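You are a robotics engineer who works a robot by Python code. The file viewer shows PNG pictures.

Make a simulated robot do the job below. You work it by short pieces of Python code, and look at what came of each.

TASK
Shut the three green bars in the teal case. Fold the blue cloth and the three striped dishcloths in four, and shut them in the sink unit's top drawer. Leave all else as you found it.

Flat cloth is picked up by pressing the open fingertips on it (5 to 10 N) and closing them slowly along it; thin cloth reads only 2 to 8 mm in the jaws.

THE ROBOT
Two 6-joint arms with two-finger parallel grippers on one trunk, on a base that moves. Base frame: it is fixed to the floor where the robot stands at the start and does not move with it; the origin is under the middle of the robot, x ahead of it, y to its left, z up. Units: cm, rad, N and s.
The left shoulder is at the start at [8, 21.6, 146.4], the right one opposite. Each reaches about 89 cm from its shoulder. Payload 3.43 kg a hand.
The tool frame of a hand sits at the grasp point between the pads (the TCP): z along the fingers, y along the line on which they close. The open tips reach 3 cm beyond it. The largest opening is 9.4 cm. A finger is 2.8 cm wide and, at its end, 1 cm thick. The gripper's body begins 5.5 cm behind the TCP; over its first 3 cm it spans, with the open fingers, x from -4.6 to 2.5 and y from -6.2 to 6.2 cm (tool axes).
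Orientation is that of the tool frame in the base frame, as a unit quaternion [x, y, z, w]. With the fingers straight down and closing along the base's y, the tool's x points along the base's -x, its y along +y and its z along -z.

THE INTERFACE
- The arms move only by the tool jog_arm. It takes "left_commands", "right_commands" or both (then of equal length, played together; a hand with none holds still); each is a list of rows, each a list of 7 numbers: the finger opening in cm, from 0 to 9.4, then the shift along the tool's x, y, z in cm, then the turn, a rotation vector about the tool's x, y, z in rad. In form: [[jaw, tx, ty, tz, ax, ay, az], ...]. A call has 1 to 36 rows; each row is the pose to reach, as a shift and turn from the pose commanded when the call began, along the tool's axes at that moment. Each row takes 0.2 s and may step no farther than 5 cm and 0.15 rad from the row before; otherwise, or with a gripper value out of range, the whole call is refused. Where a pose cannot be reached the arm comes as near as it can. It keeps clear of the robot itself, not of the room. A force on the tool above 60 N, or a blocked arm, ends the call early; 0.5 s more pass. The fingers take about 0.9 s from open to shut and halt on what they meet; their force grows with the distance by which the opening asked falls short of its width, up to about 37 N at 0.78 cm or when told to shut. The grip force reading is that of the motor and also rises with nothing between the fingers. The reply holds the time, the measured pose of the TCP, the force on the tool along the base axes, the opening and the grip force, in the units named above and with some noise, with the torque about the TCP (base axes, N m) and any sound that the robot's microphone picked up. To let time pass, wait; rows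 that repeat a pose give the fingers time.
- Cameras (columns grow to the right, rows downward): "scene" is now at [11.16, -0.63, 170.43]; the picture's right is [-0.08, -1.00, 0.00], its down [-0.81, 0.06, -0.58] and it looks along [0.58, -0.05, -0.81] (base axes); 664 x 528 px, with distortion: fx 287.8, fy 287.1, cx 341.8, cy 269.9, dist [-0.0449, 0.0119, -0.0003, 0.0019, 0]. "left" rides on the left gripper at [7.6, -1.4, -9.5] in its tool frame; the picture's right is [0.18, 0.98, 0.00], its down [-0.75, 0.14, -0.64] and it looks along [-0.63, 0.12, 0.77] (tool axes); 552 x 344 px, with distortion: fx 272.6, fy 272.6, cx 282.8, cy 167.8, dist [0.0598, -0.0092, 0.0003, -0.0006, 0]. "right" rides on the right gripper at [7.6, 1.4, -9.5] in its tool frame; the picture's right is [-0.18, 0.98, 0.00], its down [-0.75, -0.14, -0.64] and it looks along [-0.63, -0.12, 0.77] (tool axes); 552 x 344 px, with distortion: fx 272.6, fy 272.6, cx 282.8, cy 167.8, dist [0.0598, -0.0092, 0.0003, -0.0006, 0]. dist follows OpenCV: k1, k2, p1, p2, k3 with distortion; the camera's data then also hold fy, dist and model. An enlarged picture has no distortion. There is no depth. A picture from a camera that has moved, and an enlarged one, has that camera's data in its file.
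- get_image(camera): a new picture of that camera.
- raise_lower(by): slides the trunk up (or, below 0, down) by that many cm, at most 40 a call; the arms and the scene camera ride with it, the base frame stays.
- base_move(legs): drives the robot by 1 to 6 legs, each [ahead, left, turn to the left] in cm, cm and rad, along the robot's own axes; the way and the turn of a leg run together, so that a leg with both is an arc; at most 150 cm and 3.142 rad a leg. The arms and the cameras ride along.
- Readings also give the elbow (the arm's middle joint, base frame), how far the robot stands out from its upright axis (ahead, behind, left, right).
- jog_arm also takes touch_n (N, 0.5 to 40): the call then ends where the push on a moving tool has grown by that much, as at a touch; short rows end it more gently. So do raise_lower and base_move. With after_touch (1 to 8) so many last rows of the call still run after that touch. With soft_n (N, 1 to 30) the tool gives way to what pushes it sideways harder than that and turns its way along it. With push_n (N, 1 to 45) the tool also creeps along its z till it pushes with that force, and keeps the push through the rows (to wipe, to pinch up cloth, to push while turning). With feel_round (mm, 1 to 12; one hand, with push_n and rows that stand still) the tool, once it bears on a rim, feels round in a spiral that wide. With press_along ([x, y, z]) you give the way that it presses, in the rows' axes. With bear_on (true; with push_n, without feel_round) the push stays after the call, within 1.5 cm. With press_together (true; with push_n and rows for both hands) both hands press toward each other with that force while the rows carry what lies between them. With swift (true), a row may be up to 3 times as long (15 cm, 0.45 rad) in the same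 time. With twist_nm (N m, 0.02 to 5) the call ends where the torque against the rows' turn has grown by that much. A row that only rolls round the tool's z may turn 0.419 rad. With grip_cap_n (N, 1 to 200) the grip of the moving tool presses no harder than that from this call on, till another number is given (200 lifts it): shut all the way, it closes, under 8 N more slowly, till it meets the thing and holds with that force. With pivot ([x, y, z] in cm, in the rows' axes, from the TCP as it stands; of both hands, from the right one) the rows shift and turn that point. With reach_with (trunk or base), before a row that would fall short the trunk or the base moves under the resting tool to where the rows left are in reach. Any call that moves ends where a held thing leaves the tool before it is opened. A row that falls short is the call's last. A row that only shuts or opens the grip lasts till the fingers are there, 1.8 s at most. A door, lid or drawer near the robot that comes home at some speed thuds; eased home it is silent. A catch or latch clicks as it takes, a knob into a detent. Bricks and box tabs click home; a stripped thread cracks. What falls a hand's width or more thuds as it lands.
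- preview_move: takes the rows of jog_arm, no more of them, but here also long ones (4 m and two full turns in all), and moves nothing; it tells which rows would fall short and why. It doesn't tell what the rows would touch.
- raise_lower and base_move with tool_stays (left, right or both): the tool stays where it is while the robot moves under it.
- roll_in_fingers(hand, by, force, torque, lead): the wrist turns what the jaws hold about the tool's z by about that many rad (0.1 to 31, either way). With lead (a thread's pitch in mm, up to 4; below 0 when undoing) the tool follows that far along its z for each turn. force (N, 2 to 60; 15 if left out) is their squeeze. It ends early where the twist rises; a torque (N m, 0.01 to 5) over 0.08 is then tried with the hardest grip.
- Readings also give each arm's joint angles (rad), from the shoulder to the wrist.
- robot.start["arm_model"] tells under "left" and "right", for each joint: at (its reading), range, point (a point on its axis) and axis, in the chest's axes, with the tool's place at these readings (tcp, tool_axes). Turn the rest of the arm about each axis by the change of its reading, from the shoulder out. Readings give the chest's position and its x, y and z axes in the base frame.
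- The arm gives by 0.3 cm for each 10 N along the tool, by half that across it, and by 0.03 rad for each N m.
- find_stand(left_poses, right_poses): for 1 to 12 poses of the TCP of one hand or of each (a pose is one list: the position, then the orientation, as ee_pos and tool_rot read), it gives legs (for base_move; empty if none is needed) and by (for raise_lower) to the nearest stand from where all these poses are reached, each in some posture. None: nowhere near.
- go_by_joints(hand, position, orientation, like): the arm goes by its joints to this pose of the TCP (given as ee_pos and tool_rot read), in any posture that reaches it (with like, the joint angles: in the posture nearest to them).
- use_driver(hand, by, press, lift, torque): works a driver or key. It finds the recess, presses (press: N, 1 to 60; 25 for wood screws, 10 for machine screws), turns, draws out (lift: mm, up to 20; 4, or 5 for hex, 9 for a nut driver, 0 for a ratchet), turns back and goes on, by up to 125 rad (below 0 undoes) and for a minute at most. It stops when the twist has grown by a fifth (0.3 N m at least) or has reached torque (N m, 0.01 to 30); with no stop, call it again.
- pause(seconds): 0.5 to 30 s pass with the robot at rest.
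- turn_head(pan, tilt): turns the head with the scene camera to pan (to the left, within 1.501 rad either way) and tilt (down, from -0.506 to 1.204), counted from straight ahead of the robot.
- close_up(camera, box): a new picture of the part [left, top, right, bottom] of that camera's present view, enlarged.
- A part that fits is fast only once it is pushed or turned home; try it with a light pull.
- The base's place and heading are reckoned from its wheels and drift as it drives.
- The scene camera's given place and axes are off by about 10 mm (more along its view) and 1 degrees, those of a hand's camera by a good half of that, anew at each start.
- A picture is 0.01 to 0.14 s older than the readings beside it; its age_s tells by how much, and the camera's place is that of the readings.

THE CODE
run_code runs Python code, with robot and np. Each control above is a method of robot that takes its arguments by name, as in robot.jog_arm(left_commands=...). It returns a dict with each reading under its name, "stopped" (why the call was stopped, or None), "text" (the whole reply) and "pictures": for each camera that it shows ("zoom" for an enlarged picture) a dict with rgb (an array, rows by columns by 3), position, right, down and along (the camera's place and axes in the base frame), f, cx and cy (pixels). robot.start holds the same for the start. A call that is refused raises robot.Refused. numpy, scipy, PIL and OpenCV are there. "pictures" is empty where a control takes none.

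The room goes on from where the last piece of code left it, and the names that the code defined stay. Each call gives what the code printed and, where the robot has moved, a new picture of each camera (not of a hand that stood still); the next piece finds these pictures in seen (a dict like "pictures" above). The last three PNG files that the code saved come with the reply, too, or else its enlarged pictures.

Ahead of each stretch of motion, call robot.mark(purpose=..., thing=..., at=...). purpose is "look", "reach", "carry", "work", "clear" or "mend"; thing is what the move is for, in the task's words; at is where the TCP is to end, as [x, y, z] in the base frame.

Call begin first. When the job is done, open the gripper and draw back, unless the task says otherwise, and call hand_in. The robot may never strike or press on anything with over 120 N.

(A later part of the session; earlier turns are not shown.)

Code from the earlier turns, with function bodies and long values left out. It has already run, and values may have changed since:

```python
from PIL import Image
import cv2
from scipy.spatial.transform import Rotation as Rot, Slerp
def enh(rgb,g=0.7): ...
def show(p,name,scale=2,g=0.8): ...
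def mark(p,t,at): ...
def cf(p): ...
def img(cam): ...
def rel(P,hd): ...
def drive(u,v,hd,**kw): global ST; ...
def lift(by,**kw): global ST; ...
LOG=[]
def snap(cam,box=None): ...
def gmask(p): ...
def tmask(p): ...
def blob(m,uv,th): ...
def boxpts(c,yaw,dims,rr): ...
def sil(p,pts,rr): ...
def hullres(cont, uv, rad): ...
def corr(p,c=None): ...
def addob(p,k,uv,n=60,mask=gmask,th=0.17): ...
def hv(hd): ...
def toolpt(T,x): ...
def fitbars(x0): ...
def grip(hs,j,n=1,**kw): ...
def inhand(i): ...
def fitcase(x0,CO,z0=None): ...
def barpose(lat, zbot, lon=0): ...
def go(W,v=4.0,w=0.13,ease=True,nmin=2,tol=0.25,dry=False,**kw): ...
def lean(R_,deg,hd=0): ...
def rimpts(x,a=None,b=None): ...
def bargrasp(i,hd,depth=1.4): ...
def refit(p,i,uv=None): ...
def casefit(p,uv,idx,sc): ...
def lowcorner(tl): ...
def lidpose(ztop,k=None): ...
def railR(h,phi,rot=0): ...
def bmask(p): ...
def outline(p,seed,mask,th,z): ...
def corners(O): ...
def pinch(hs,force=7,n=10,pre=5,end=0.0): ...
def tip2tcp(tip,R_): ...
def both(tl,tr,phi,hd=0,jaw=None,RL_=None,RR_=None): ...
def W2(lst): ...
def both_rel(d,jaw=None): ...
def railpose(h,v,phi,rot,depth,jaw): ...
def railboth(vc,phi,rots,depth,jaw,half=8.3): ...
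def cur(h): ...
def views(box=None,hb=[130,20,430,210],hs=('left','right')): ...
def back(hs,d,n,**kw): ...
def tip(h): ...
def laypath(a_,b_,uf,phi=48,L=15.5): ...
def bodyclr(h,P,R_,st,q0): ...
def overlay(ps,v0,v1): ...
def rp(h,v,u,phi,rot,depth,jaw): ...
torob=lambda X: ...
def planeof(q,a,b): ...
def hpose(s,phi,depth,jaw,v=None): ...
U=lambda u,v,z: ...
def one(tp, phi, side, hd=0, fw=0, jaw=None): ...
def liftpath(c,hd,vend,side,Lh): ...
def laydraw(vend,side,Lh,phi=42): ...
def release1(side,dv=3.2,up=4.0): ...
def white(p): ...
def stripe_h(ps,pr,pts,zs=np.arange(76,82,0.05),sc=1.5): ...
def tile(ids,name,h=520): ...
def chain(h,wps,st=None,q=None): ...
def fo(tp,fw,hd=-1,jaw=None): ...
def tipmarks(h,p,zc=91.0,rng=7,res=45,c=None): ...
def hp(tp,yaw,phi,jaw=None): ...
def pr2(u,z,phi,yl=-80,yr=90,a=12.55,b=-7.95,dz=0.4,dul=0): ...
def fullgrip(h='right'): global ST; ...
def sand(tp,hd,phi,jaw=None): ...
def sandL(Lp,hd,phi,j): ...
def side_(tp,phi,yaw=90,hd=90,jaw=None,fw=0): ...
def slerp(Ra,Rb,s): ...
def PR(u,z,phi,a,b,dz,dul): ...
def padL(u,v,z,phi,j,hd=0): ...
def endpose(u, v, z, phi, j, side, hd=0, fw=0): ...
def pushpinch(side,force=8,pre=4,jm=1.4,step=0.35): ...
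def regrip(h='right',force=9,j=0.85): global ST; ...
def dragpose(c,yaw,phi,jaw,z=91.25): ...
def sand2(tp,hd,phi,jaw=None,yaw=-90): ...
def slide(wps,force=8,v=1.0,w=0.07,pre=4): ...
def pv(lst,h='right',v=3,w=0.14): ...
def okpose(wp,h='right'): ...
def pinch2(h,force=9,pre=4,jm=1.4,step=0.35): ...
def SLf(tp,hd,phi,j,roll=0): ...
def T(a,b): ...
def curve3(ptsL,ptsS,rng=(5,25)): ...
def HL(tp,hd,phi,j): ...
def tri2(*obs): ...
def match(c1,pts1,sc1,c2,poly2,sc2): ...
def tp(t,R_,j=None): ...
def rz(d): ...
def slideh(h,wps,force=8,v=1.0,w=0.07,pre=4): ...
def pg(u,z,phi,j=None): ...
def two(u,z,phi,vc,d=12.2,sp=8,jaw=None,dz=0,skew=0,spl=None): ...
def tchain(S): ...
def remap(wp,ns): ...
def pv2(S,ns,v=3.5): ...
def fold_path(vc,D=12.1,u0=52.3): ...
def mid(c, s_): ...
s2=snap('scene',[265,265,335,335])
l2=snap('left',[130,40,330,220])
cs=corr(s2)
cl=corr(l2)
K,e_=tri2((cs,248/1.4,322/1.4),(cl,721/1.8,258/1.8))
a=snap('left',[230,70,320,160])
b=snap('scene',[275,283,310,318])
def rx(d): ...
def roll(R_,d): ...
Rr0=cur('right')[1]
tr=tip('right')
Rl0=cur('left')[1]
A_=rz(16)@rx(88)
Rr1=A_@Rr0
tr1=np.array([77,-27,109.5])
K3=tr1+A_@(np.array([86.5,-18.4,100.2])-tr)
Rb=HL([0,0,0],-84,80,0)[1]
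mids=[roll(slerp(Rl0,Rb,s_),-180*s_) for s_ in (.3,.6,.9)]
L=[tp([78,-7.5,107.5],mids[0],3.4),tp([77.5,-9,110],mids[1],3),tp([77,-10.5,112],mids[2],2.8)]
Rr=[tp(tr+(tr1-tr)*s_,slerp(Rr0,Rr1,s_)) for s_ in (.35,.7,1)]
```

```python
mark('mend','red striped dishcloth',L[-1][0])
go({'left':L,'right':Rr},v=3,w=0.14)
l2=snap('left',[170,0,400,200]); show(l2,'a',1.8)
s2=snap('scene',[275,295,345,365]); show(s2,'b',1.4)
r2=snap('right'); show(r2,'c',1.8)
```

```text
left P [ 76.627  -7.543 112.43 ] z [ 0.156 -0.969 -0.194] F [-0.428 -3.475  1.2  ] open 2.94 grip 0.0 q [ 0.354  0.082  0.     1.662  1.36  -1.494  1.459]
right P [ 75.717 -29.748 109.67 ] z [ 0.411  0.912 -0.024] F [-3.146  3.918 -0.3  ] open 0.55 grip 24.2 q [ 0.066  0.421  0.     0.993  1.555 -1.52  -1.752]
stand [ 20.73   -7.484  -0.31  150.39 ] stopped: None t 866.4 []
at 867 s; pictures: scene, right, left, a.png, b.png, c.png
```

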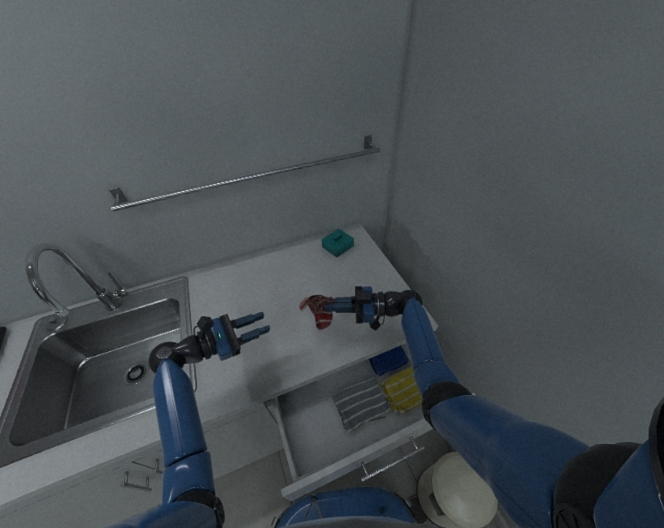

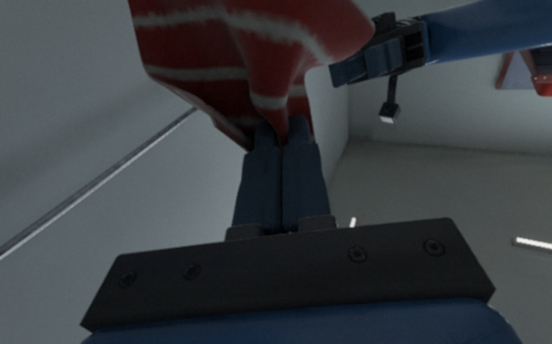

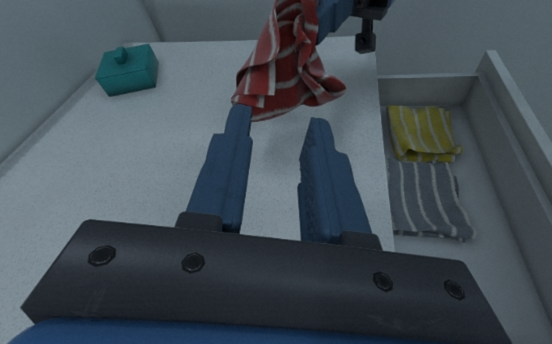

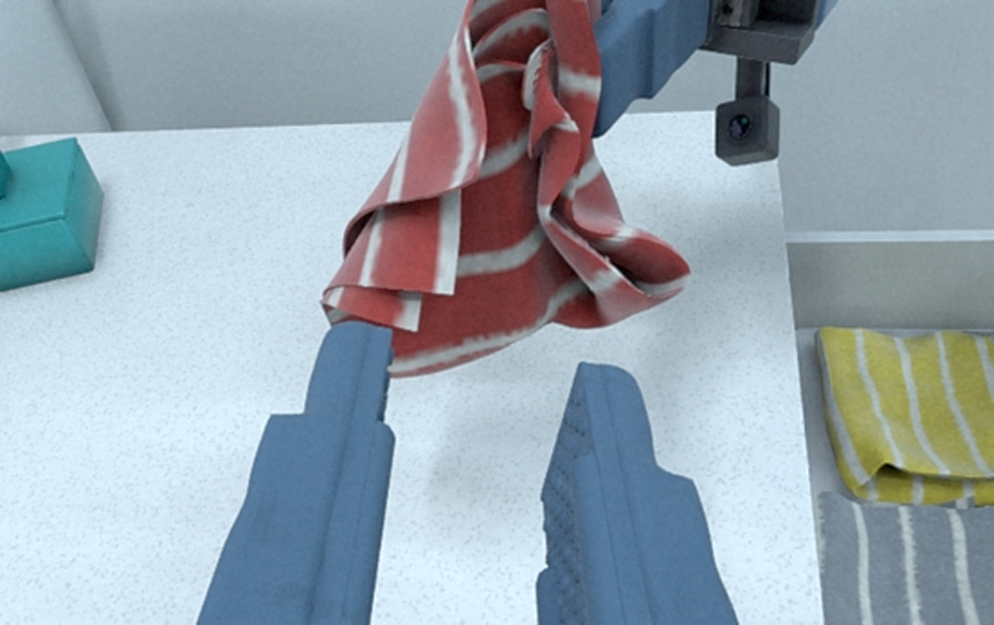

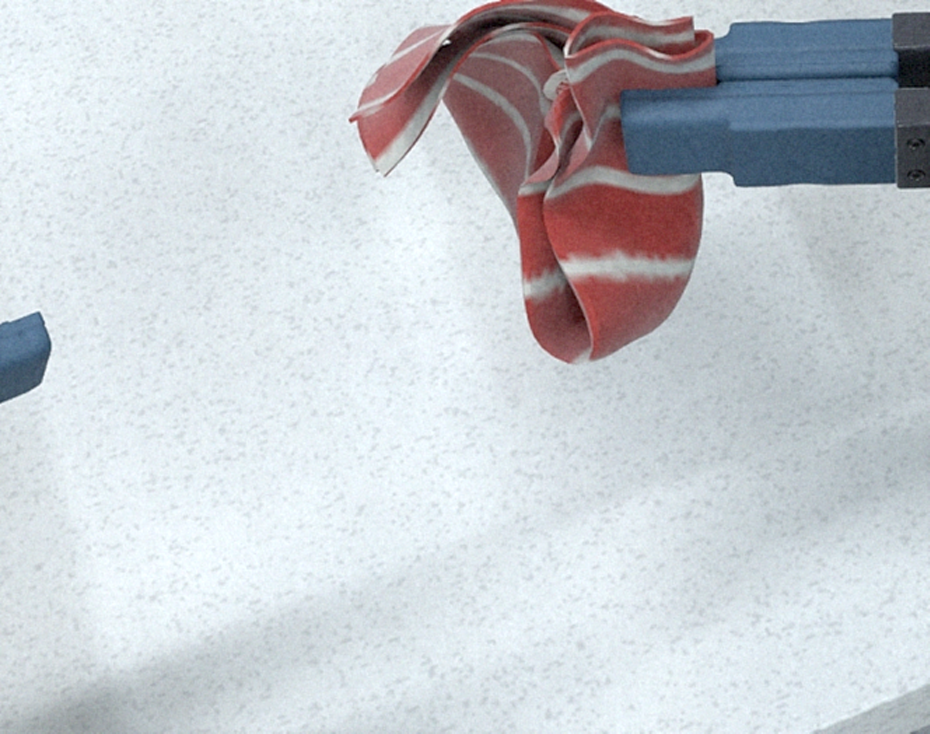

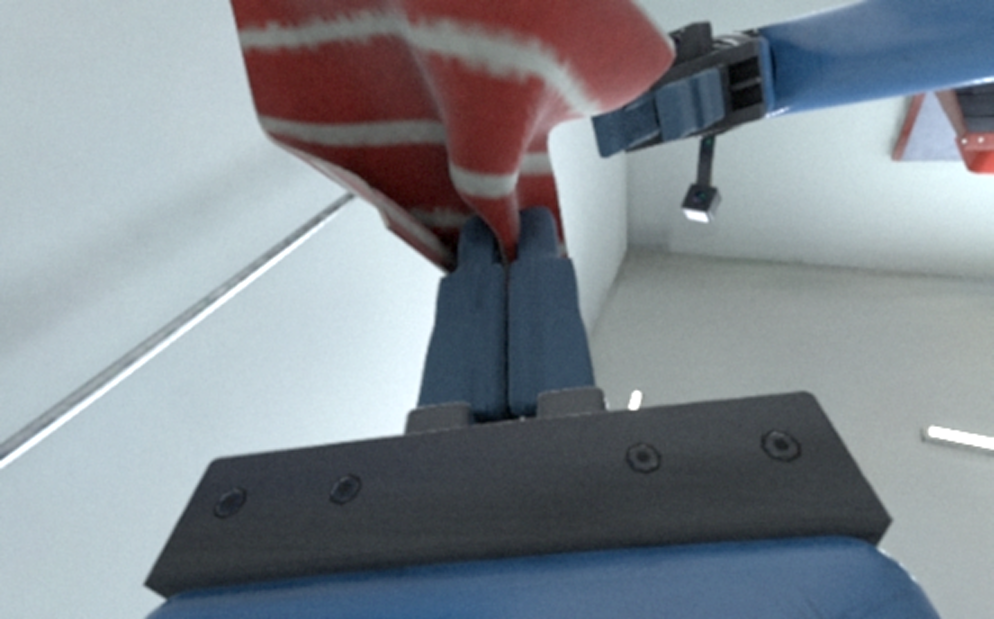

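```python
l3=snap('left',[222,50,302,130]); show(l3,'a',1.8)
s3=snap('scene',[292,288,327,323]); show(s3,'b',1.4)
cs=corr(s2); cl=corr(l2)
for n,a,b in (('K',(350,120),(478,178)),('K2',(375,168),(453,294)),('K3',(386,176),(418,330)),('K2x',(386,176),(453,294)),('K3x',(375,168),(418,330))):
    print(n,tri2((cs,a[0]/1.4,a[1]/1.4),(cl,b[0]/1.8,b[1]/1.8)))
```

```text
K (array([ 78.219, -19.566, 111.121]), 0.1223201720357101)
K2 (array([ 79.386, -20.191, 107.21 ]), 0.0029052713962677643)
K3 (array([ 80.603, -20.692, 105.353]), 0.2495104633756709)
K2x (array([ 79.361, -20.457, 106.919]), 0.1246165497799143)
K3x (array([ 80.612, -20.419, 105.67 ]), 0.11713643239436512)
at 868 s; pictures: a.png, b.png
```

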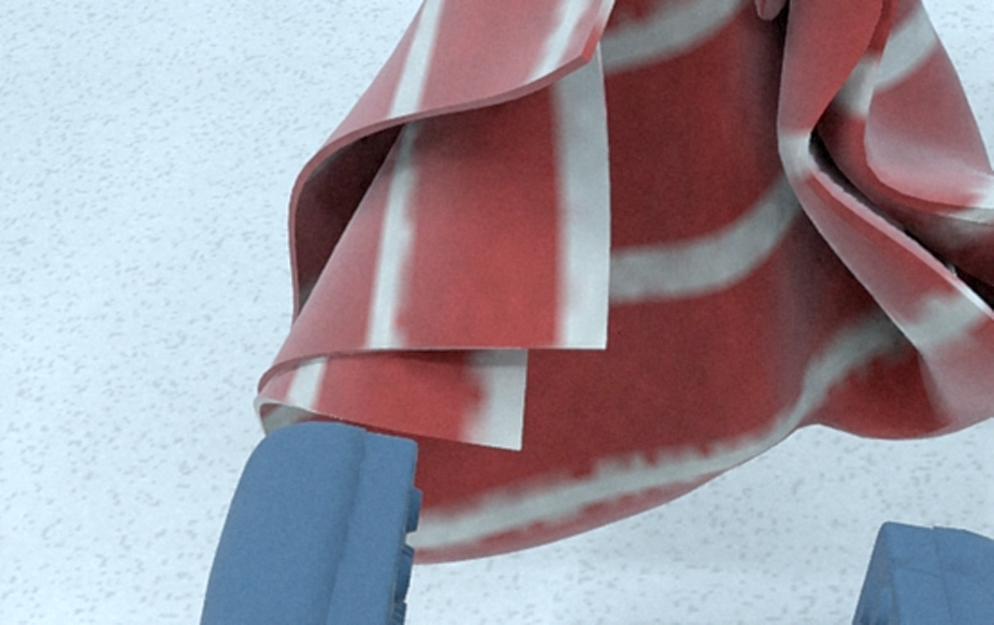

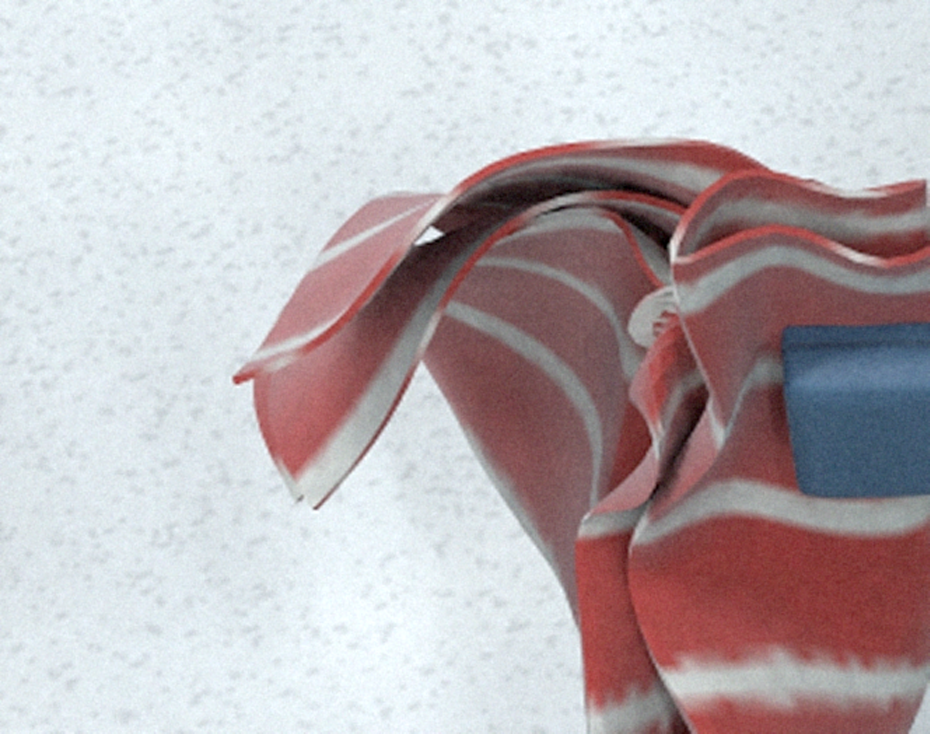

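```python
l4=snap('left',[225,0,317,80]); show(l4,'a',2.0,0.7)
print(l4['f'],l4['rgb'].shape)
im=cv2.resize(enh(s3['rgb'],.7)[70:400,140:560],None,fx=2.6,fy=2.6,interpolation=cv2.INTER_CUBIC); Image.fromarray(im).save('b.png')
p=LOG[-8]; print([ (len(LOG)-k,LOG[-k]['cam'],round(LOG[-k]['f'])) for k in range(1,12)])
```

```text
1219.5 (347, 552, 3)
[(540, 'left', 1220), (539, 'scene', 4245), (538, 'left', 1196), (537, 'right', 273), (536, 'scene', 2123), (535, 'left', 480), (534, 'scene', 4245), (533, 'left', 1058), (532, 'left', 530), (531, 'scene', 2133), (530, 'left', 273)]
at 868 s; pictures: a.png, b.png
```

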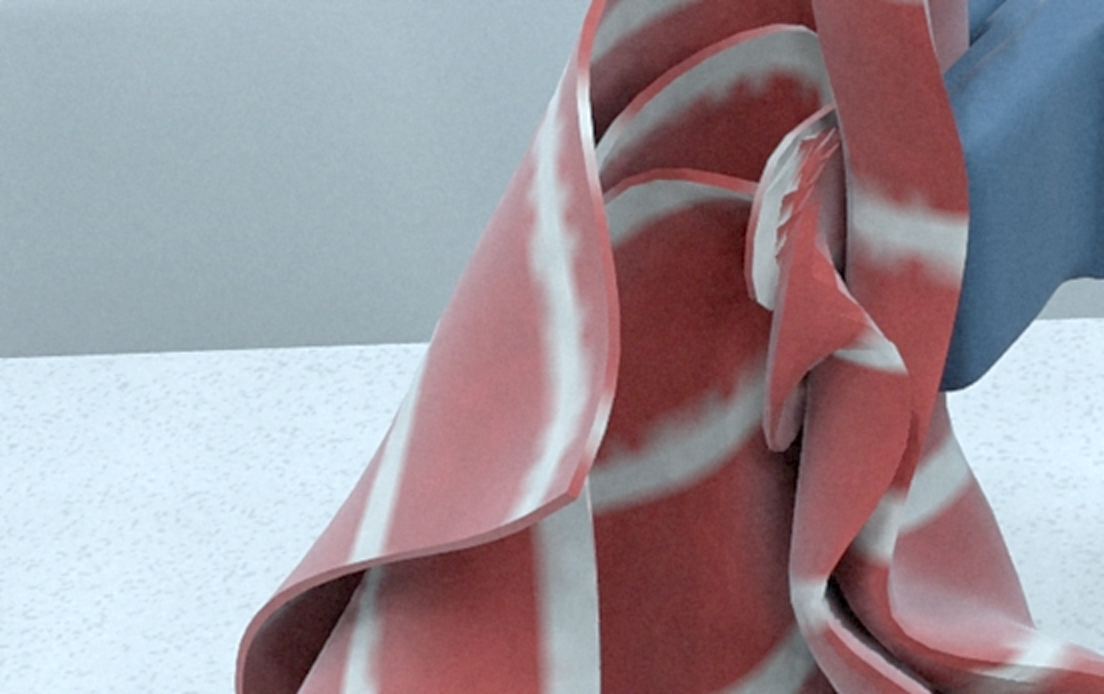

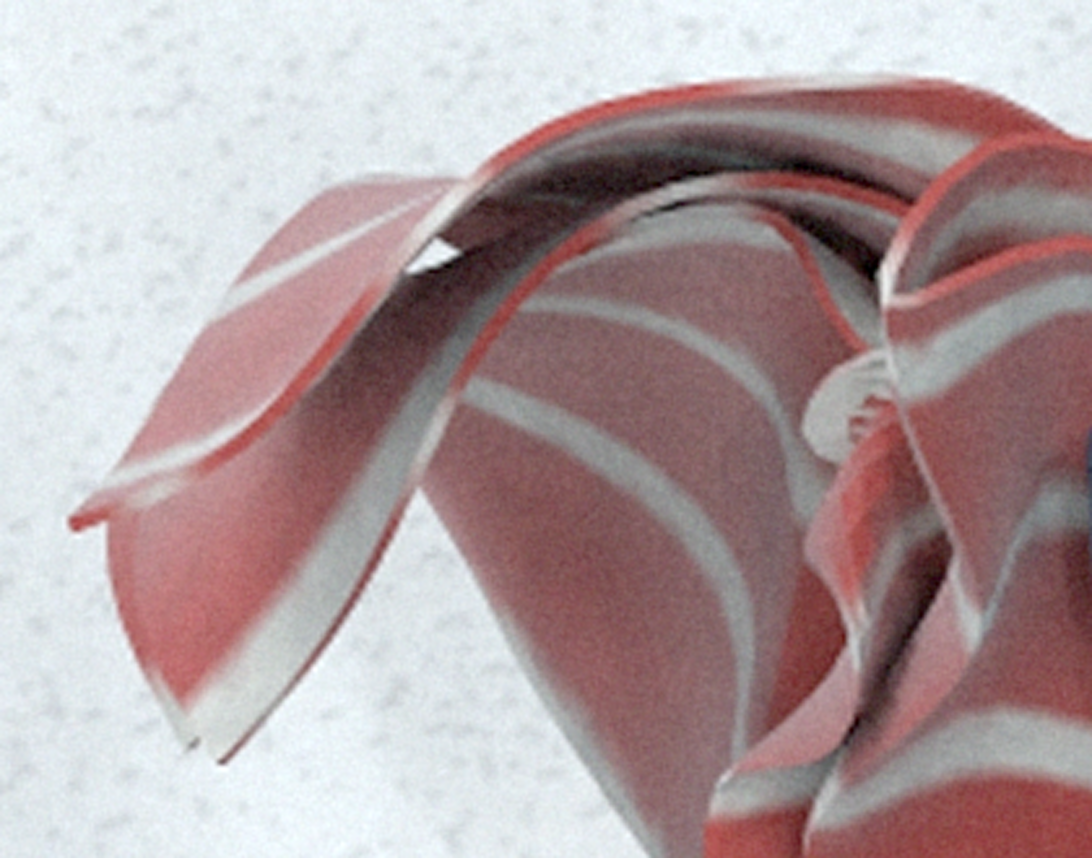

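```python
cs=corr(s3); cl=corr(l4); c3=corr(l3)
print('K',tri2((cs,234/1.4,380/1.4),(cl,574/2,497/2)))
print('hem'); match(cs,[(280,360),(325,330),(375,275),(415,235),(455,192),(520,155),(600,143)],1.4,cl,[(574,497),(600,440),(615,370),(615,290),(603,200),(585,110),(590,40),(600,0)],2.0)
print('short edge'); match(cl,[(500,532),(420,553),(350,570),(280,598),(243,650)],2.0,cs,[(234,380),(262,335),(300,275),(335,225),(365,198),(395,192),(440,197)],1.4)
print('K2 hem'); match(cs,[(317,508),(360,455),(400,385),(440,305),(490,240),(540,205)],1.4,c3,[(607,348),(609,220),(603,50),(600,0)],1.8)
print('K2 hem b'); match(cs,[(400,385),(440,305),(490,240),(540,205),(620,195)],1.4,cl,[(598,690),(595,560),(590,480),(592,300),(598,150),(660,75),(740,32),(800,28)],2.0)
```

```text
K (array([ 78.544, -19.549, 111.106]), 0.001789873350106613)
hem
(280, 360) [([78.3, -20.2, 111.5], [606.0, 413.0], 0.0)]
(325, 330) [([78.3, -20.8, 111.9], [615.0, 337.0], 0.0)]
(375, 275) [([78.4, -21.6, 112.5], [606.0, 222.0], 0.0)]
(415, 235) [([78.5, -22.3, 112.8], [593.0, 152.0], 0.0)]
(455, 192) [([78.6, -22.9, 113.3], [589.0, 57.0], 0.0)]
(520, 155) [([78.7, -23.8, 113.4], [600.0, 0.0], 0.05)]
(600, 143) [([78.9, -25.0, 112.9], [597.0, 12.0], 0.0)]
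short edge
(500, 532) [([79.4, -20.0, 110.5], [254.0, 348.0], 0.0)]
(420, 553) [([80.3, -20.7, 110.0], [283.0, 302.0], 0.0)]
(350, 570) [([81.3, -21.4, 109.4], [310.0, 261.0], 0.0), ([82.1, -23.5, 108.3], [440.0, 197.0], 0.22)]
(280, 598) [([82.3, -22.1, 108.7], [342.0, 219.0], 0.0), ([82.8, -23.5, 107.8], [429.0, 196.0], 0.0)]
(243, 650) [([82.9, -22.3, 108.0], [348.0, 214.0], 0.01), ([83.4, -23.5, 107.2], [417.0, 194.0], 0.0)]
K2 hem
(317, 508) [([79.0, -20.4, 107.1], [607.0, 348.0], 0.02)]
(360, 455) [([79.0, -21.1, 107.9], [609.0, 251.0], 0.0)]
(400, 385) [([78.9, -21.8, 109.2], [605.0, 114.0], 0.0)]
(440, 305) [([79.1, -22.6, 110.2], [600.0, 0.0], 0.13)]
(490, 240) []
(540, 205) []
K2 hem b
(400, 385) [([78.9, -21.8, 109.2], [595.0, 560.0], 0.01)]
(440, 305) [([78.9, -22.5, 110.7], [591.0, 371.0], 0.0), ([76.6, -22.0, 113.8], [800.0, 28.0], 0.01)]
(490, 240) [([78.8, -23.3, 111.8], [596.0, 211.0], 0.01), ([77.8, -23.1, 113.2], [687.0, 60.0], 0.0)]
(540, 205) [([78.9, -24.1, 112.0], [598.0, 151.0], 0.02)]
(620, 195) [([79.1, -25.2, 111.3], [597.0, 171.0], 0.0), ([78.6, -25.1, 112.0], [635.0, 105.0], 0.0)]
at 868 s; pictures: none, as the robot has not moved
```

```python
K=np.array([78.5,-19.55,111.1])
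zt=np.array([0,-0.88,0.47]); zt/=np.linalg.norm(zt); sp_=np.array([0.75,-0.35,-0.555]); sp_-=zt*(sp_@zt); sp_/=np.linalg.norm(sp_)
Rg=np.c_[-sp_,np.cross(zt,-sp_),zt]; nn=np.cross(zt,sp_); print(nn,np.linalg.det(Rg))
G=K+2.6*zt+1.15*sp_+0.6*nn
Rl0=cur('left')[1]
L=[tp([78.5,-13,109.5],slerp(Rl0,Rg,.6),2.8),tp(G-3.6*zt,Rg,2.8)]
pl=go({'left':L+[tp(G,Rg,2.8)]},v=2.5,dry=True)
```

```text
[0.657 0.355 0.665] 1.0000000000000002
left n 12 err 0.04 row 8 wrist min -1.76 max -1.45 elbow 0.22..1.64 q end [ 0.051  0.527  0.     0.485  2.118 -1.629  0.11 ]
left rows 12 ik err 0.04 max dq 0.43 q end [ 0.051  0.527  0.     0.485  2.118 -1.629  0.11 ] elbow [ 55.616   5.136 120.955] arm low over counter 99.4 cam low 108.9
every row is in reach
at 868 s; pictures: scene
```

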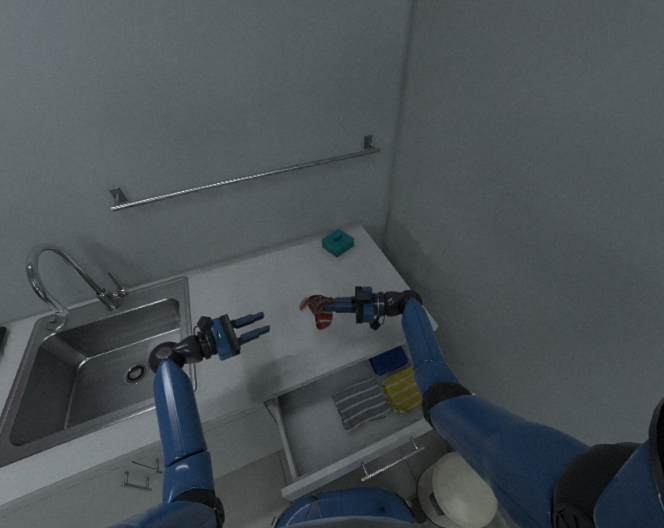

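```python
dl=np.array([-2,0,6.]); K=K+dl; G=G+dl
Pr,Rr_=cur('right')
L=[tp([77,-12.5,114],slerp(Rl0,Rg,.6),2.8),tp(G-3.8*zt,Rg,2.8)]
Rr=[(Pr+dl*.75,Rr_,None),(Pr+dl,Rr_,None)]
pl=go({'left':L,'right':Rr},v=2.5,dry=True)
go({'left':L,'right':Rr},v=2.5)
l2=snap('left',[190,20,380,180]); show(l2,'a',1.8)
s2=snap('scene',[280,280,340,340]); show(s2,'b',1.4)
```

```text
left n 8 err 0.00 row 1 wrist min -1.52 max -1.46 elbow 1.03..1.65 q end [ 0.113  0.289  0.     1.029  2.094 -1.522  0.402]
right n 8 err 0.00 row 6 wrist min -1.54 max -1.52 elbow 1.01..1.32 q end [ 0.082  0.332  0.     1.316  1.542 -1.545 -1.515]
left rows 8 ik err 0.00 max dq 0.18 q end [ 0.113  0.289  0.     1.029  2.094 -1.522  0.402] elbow [ 48.507   7.914 116.727] arm low over counter 105.2 cam low 114.8
right rows 8 ik err 0.00 max dq 0.08 q end [ 0.082  0.332  0.     1.316  1.542 -1.545 -1.515] elbow [ 35.914 -36.292 117.353] arm low over counter 110.5 cam low 102.6
every row is in reach
left P [ 77.705 -16.082 114.94 ] z [-0.    -0.882  0.471] F [-2.515 -1.236  2.7  ] open 2.94 grip 0.0 q [ 0.11   0.286  0.     1.037  2.096 -1.517  0.403]
right P [ 73.652 -29.758 115.59 ] z [ 0.411  0.911 -0.025] F [-1.558  4.384  0.6  ] open 0.53 grip 24.1 q [ 0.082  0.326  0.     1.326  1.545 -1.543 -1.515]
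stand [ 20.722  -7.472  -0.31  150.39 ] stopped: None t 869.7 []
at 870 s; pictures: scene, right, left, a.png, b.png
```

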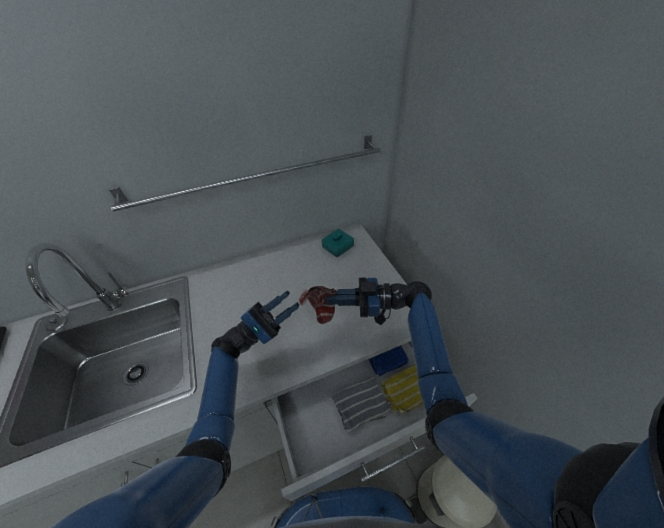

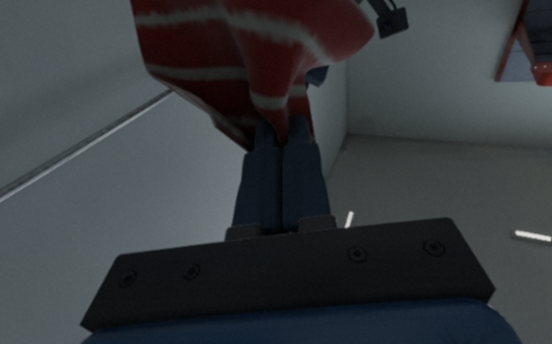

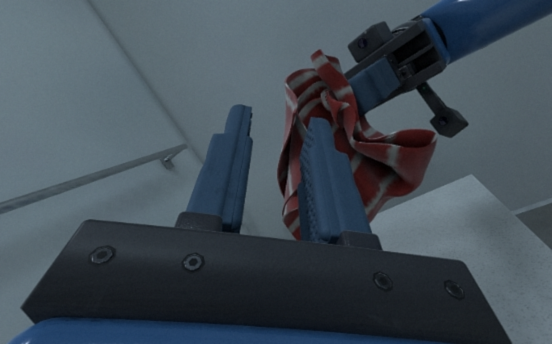

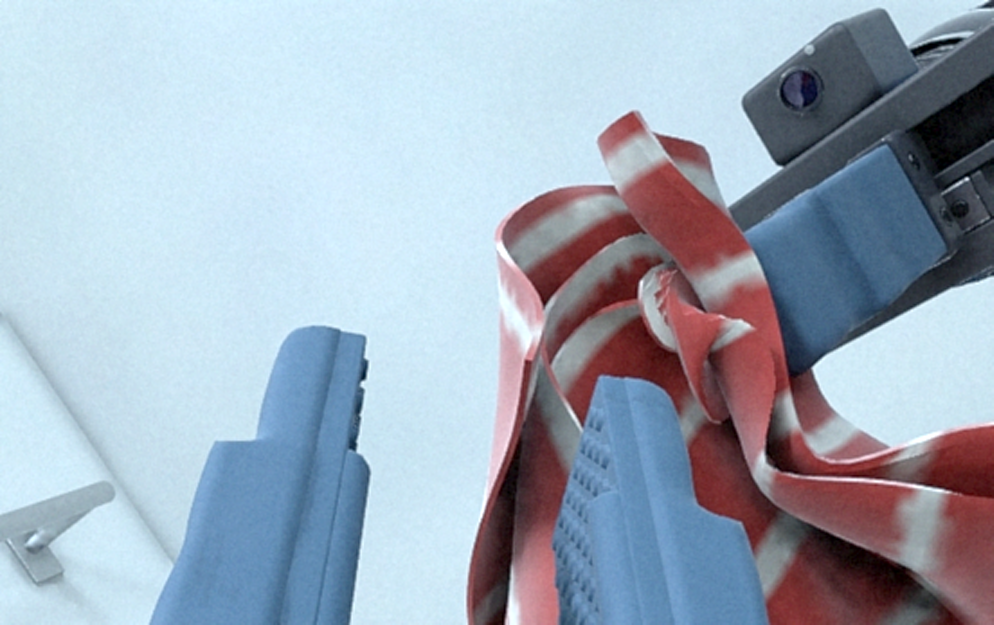

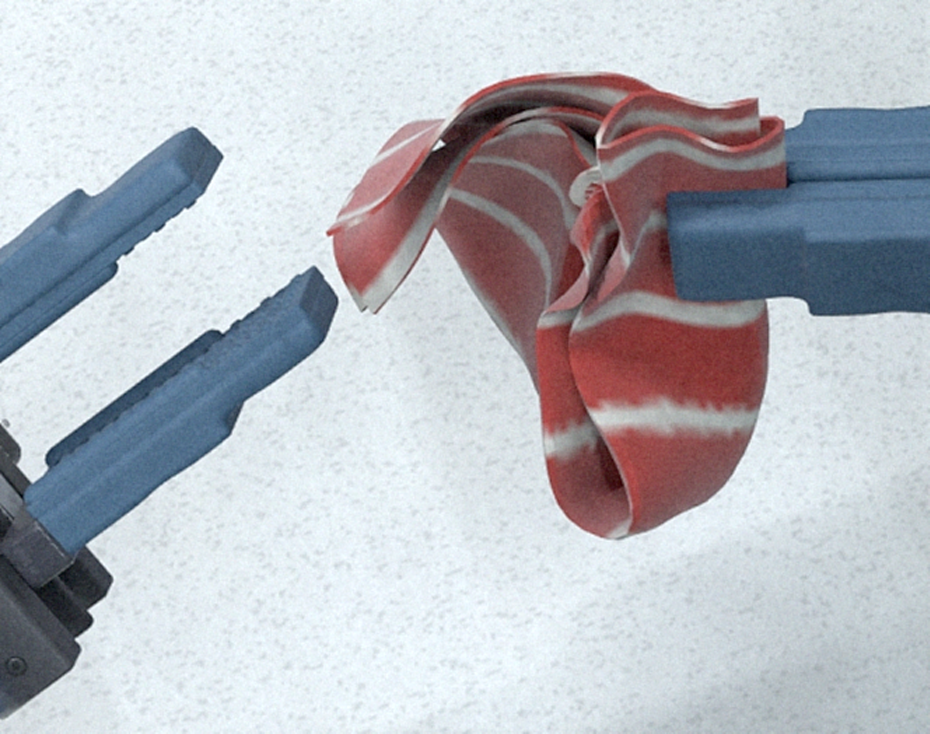

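```python
cs=corr(s2); cl=corr(l2); P,R_=cur('left')
Kn,e_=tri2((cs,328/1.4,234/1.4),(cl,533/1.8,360/1.8)); print(Kn,e_,'tool',(Kn-P)@R_,'n is y*',nn@R_[:,1])
H2,e_=tri2((cs,385/1.4,190/1.4),(cl,541/1.8,310/1.8)); print('hem tool',(H2-P)@R_,e_)
G=Kn+2.6*zt+1.15*sp_+0.6*nn
mark('mend','red striped dishcloth',tp(G,Rg)[0])
go({'left':[tp(G,Rg,2.8)]},v=1.2)
l2=snap('left',[190,20,380,180]); show(l2,'a',1.8)
s2=snap('scene',[280,280,340,340]); show(s2,'b',1.4)
```

```text
[ 76.333 -19.557 116.912] 0.02177303912563567 tool [1.165 0.837 4.117] n is y* -1.0
hem tool [1.173 0.914 5.653] 0.08751213740764409
left P [ 77.606 -19.395 116.51 ] z [ 0.001 -0.883  0.469] F [-0.993 -1.872  3.3  ] open 2.94 grip 0.1 q [ 0.037  0.288  0.     1.087  2.108 -1.426  0.414]
stand [ 20.722  -7.472  -0.31  150.39 ] stopped: None t 871.1 []
at 871 s; pictures: scene, left, a.png, b.png
```

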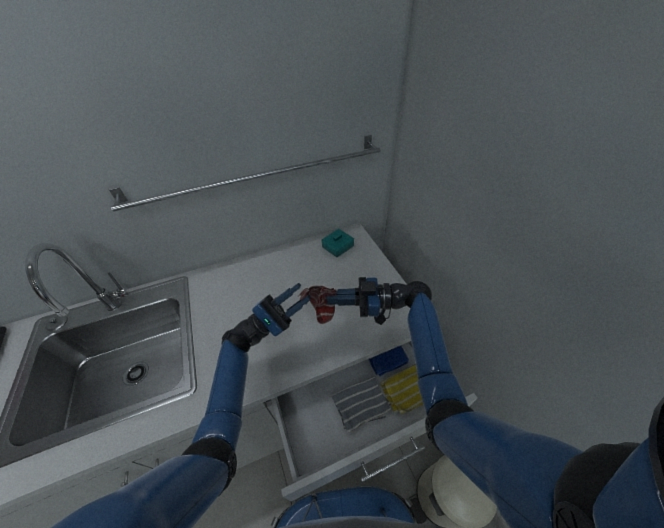

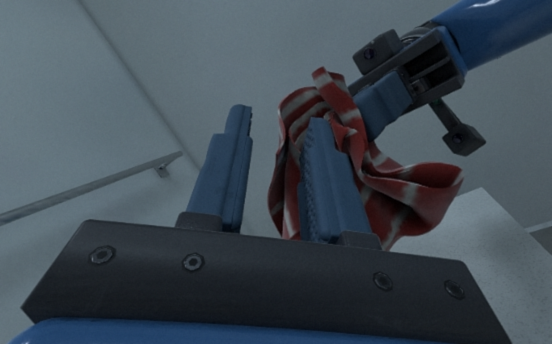

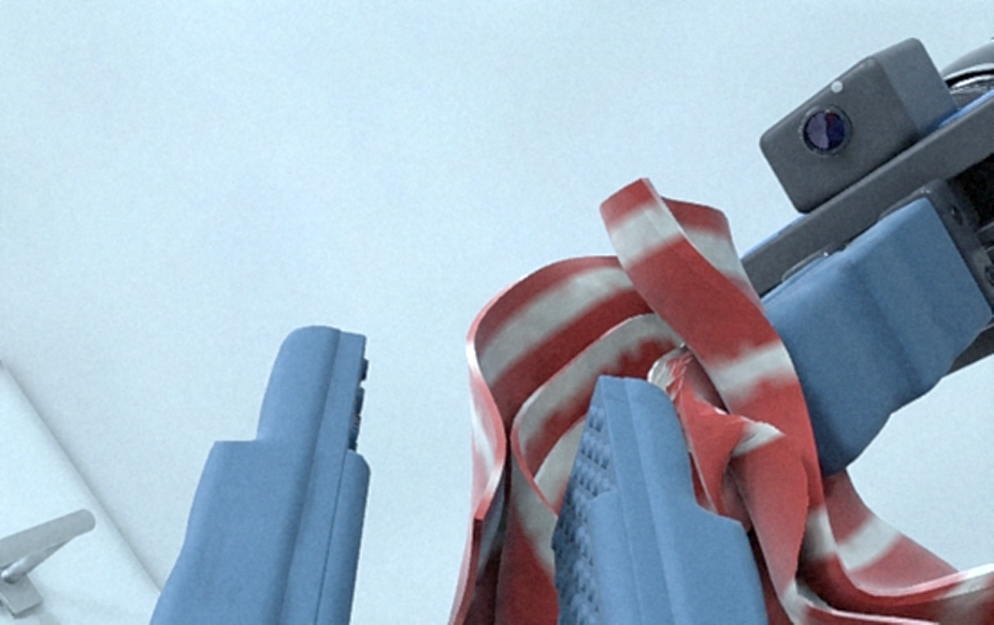

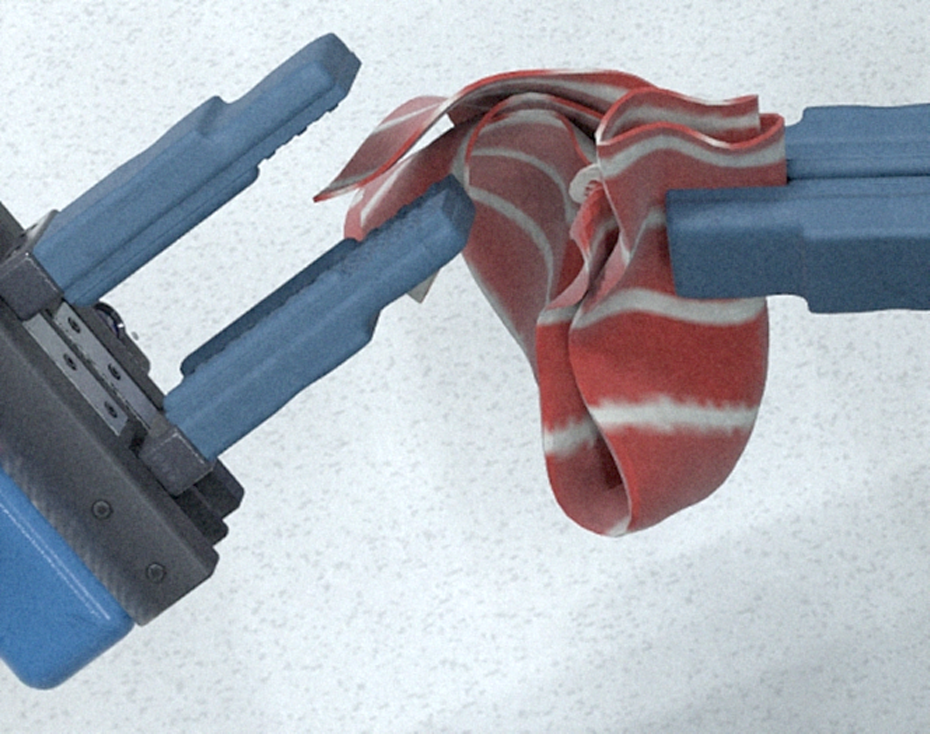

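```python
grip('left',0,1)
l2=snap('left',[190,20,380,180]); show(l2,'a',1.8)
s2=snap('scene',[280,280,340,340]); show(s2,'b',1.4)
```

```text
left P [ 77.536 -19.384 116.46 ] z [-0.007 -0.883  0.469] F [-1.227 -2.747  3.5  ] open 0.18 grip 37.1 q [ 0.038  0.293  0.     1.079  2.107 -1.438  0.417]
stand [ 20.719  -7.492  -0.31  150.39 ] stopped: None t 872.0 []
at 873 s; pictures: scene, left, a.png, b.png
```

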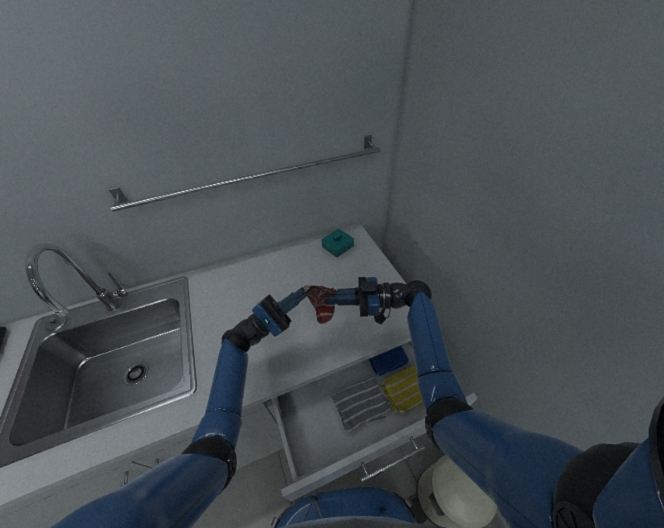

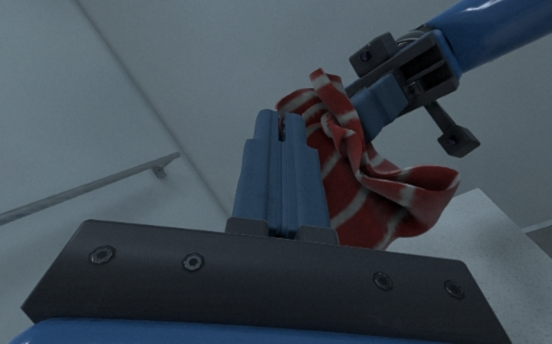

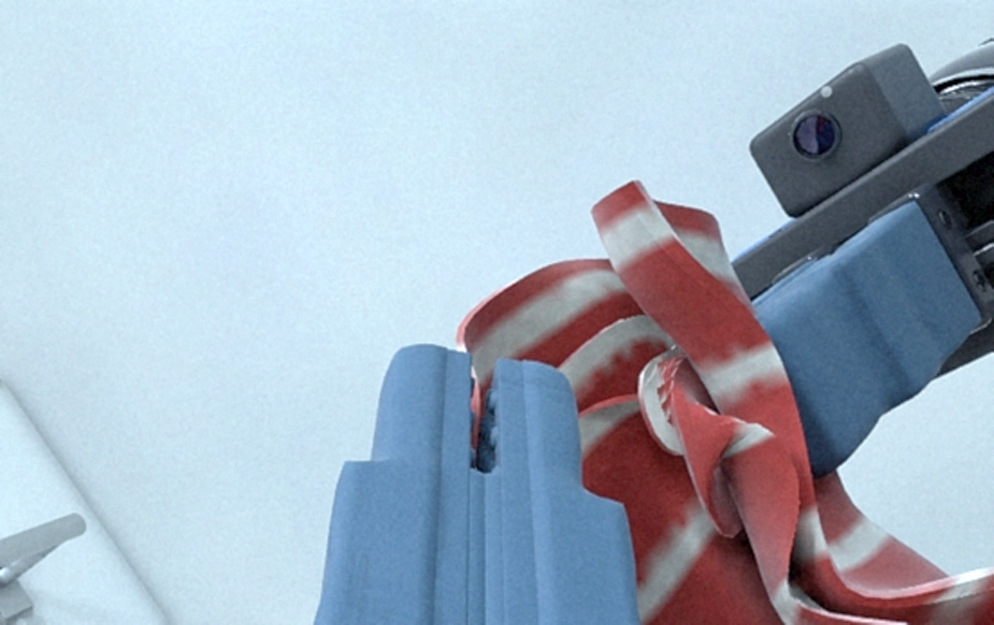

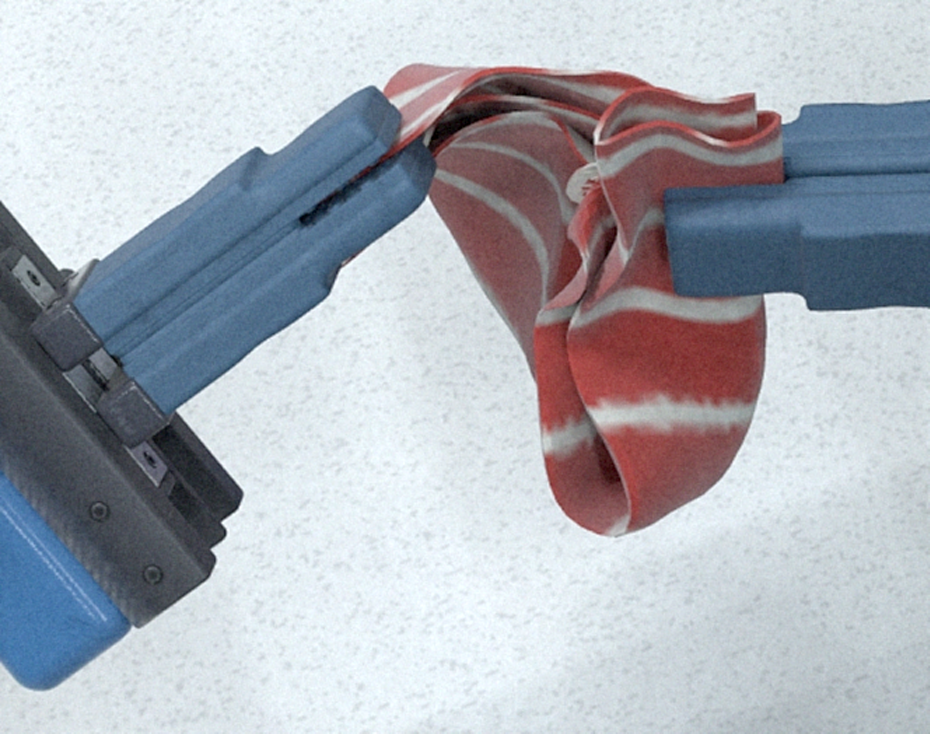

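```python
Rl0=cur('left')[1]; Rp=rz(-48)@hp([0,0,0],-135,42)[1]
print(np.degrees(Rot.from_matrix(Rl0.T@Rp).magnitude()))
tl=tip('left')
L=[tp([78,-20.5,121.5],slerp(Rl0,Rp,.2)),tp([79.5,-18.5,127],slerp(Rl0,Rp,.5)),tp([81,-17,130.5],slerp(Rl0,Rp,.8)),tp([82,-16,131],Rp)]
Rr=[HL([73.5,-31,114.5],66,88,4),HL([73.5,-32.5,113],68,87,3.8),HL([74,-31.5,111.8],72,86,3.5),HL([74.5,-29,111],76,86,3.3)]
pl=go({'left':L,'right':Rr},v=3,w=0.12,dry=True)
```

```text
125.65975681554752
left n 22 err 13.51 row 21 wrist min -1.84 max -0.72 elbow 1.12..2.26 q end [ 0.017  0.489  0.     2.083  0.396 -1.842  3.002]
right n 22 err 0.00 row 14 wrist min -1.74 max -1.55 elbow 0.94..1.31 q end [ 0.115  0.502  0.     0.939  1.477 -1.74  -1.715]
left rows 22 ik err 13.51 max dq 0.29 q end [ 0.017  0.489  0.     2.083  0.396 -1.842  3.002] elbow [ 54.323   4.751 120.165] arm low over counter 107.1 cam low 116.8
right rows 22 ik err 0.00 max dq 0.03 q end [ 0.115  0.502  0.     0.939  1.477 -1.74  -1.715] elbow [ 40.583 -38.981 120.414] arm low over counter 112.6 cam low 104.3
left hand would fall short: row 14, 15, 16, 17, 18, 19, 20, 21, 22 (row 14: joint 6 at its end (1 is at the shoulder); short by 0.3 cm and 0.035 rad; another posture of the arm reaches the last pose; with reach_with the robot looks for a place from which the rows are in reach)
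at 873 s; pictures: scene
```

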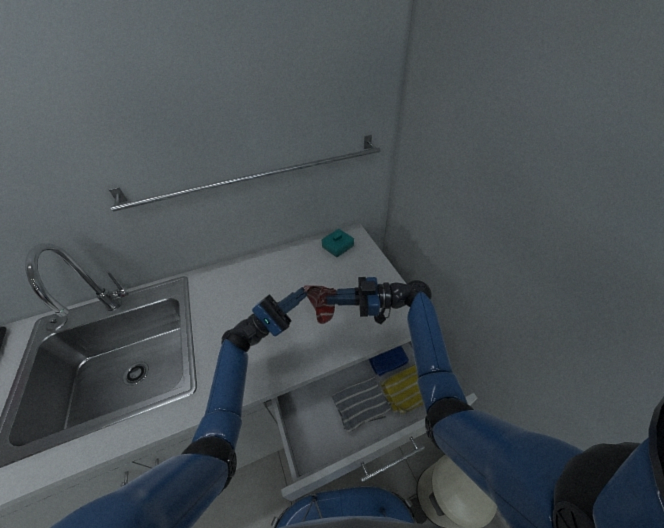

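```python
Ri=rz(-42)@hp([0,0,0],-20,44)[1]
print(np.degrees(Rot.from_matrix(Rl0.T@Ri).magnitude()))
L=[tp([78,-20.5,121.5],slerp(Rl0,Ri,.2)),tp([79.5,-18.5,127],slerp(Rl0,Ri,.5)),tp([81,-17,130.5],slerp(Rl0,Ri,.8)),tp([82,-16,131],Ri)]
pl=go({'left':L,'right':Rr},v=3,w=0.12,dry=True)
```

```text
151.8561511077558
left n 26 err 0.00 row 0 wrist min -2.00 max -1.44 elbow 1.09..2.17 q end [-0.112  0.522  0.     2.173  0.231 -1.943 -0.492]
right n 26 err 0.00 row 19 wrist min -1.74 max -1.55 elbow 0.94..1.31 q end [ 0.115  0.502  0.     0.939  1.477 -1.74  -1.715]
left rows 26 ik err 0.00 max dq 0.10 q end [-0.112  0.522  0.     2.173  0.231 -1.943 -0.492] elbow [ 54.309   1.901 120.852] arm low over counter 107.3 cam low 116.7
right rows 26 ik err 0.00 max dq 0.02 q end [ 0.115  0.502  0.     0.939  1.477 -1.74  -1.715] elbow [ 40.583 -38.981 120.414] arm low over counter 112.6 cam low 104.3
every row is in reach
at 873 s; pictures: scene
```

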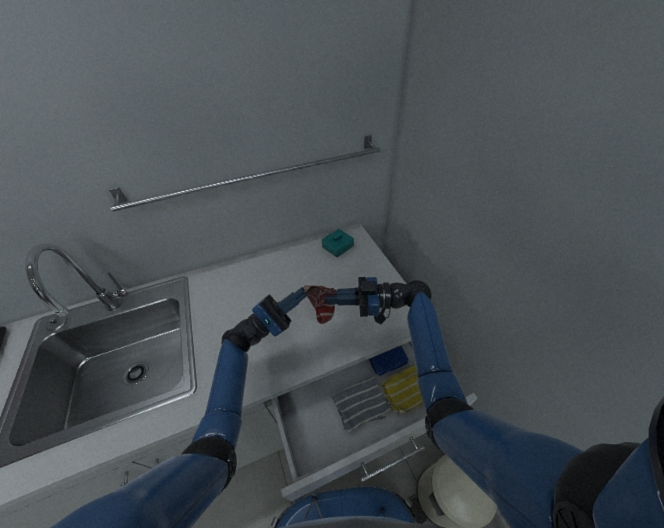

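```python
Ri=rz(-42)@hp([0,0,0],-20,48)[1]
L=[tp([78,-20.5,121],slerp(Rl0,Ri,.2)),tp([79.5,-18.5,126],slerp(Rl0,Ri,.5)),tp([81,-17,130],slerp(Rl0,Ri,.8)),tp([82,-16,131],Ri)]
mark('mend','red striped dishcloth',L[-1][0])
grip('right',4,1)
go({'left':L,'right':Rr},v=3,w=0.13)
s2=snap('scene',[240,220,400,370]); show(s2,'b',1.5)
r2=snap('right'); show(r2,'a',1.8)
l2=snap('left'); show(l2,'c',1.8)
```

```text
right P [ 73.705 -29.806 115.64 ] z [ 0.403  0.915 -0.026] F [-0.935  4.492  0.6  ] open 4.05 grip 0.2 q [ 0.084  0.332  0.     1.319  1.545 -1.55  -1.517]
stand [ 20.73   -7.484  -0.31  150.39 ] stopped: None t 873.8 []
left P [ 80.351 -14.583 133.08 ] z [ 0.551 -0.499 -0.669] F [ 0.473 -0.881  1.4  ] open 0.18 grip 37.2 q [-0.103  0.478  0.     2.206  0.25  -1.866 -0.496]
right P [ 73.734 -31.874 111.25 ] z [ 0.242  0.968 -0.064] F [-1.584  1.556 -0.1  ] open 3.45 grip 0.1 q [ 0.115  0.497  0.     0.946  1.484 -1.74  -1.716]
stand [ 20.722  -7.472  -0.31  150.39 ] stopped: None t 879.3 []
at 880 s; pictures: scene, right, left, b.png, a.png, c.png
```

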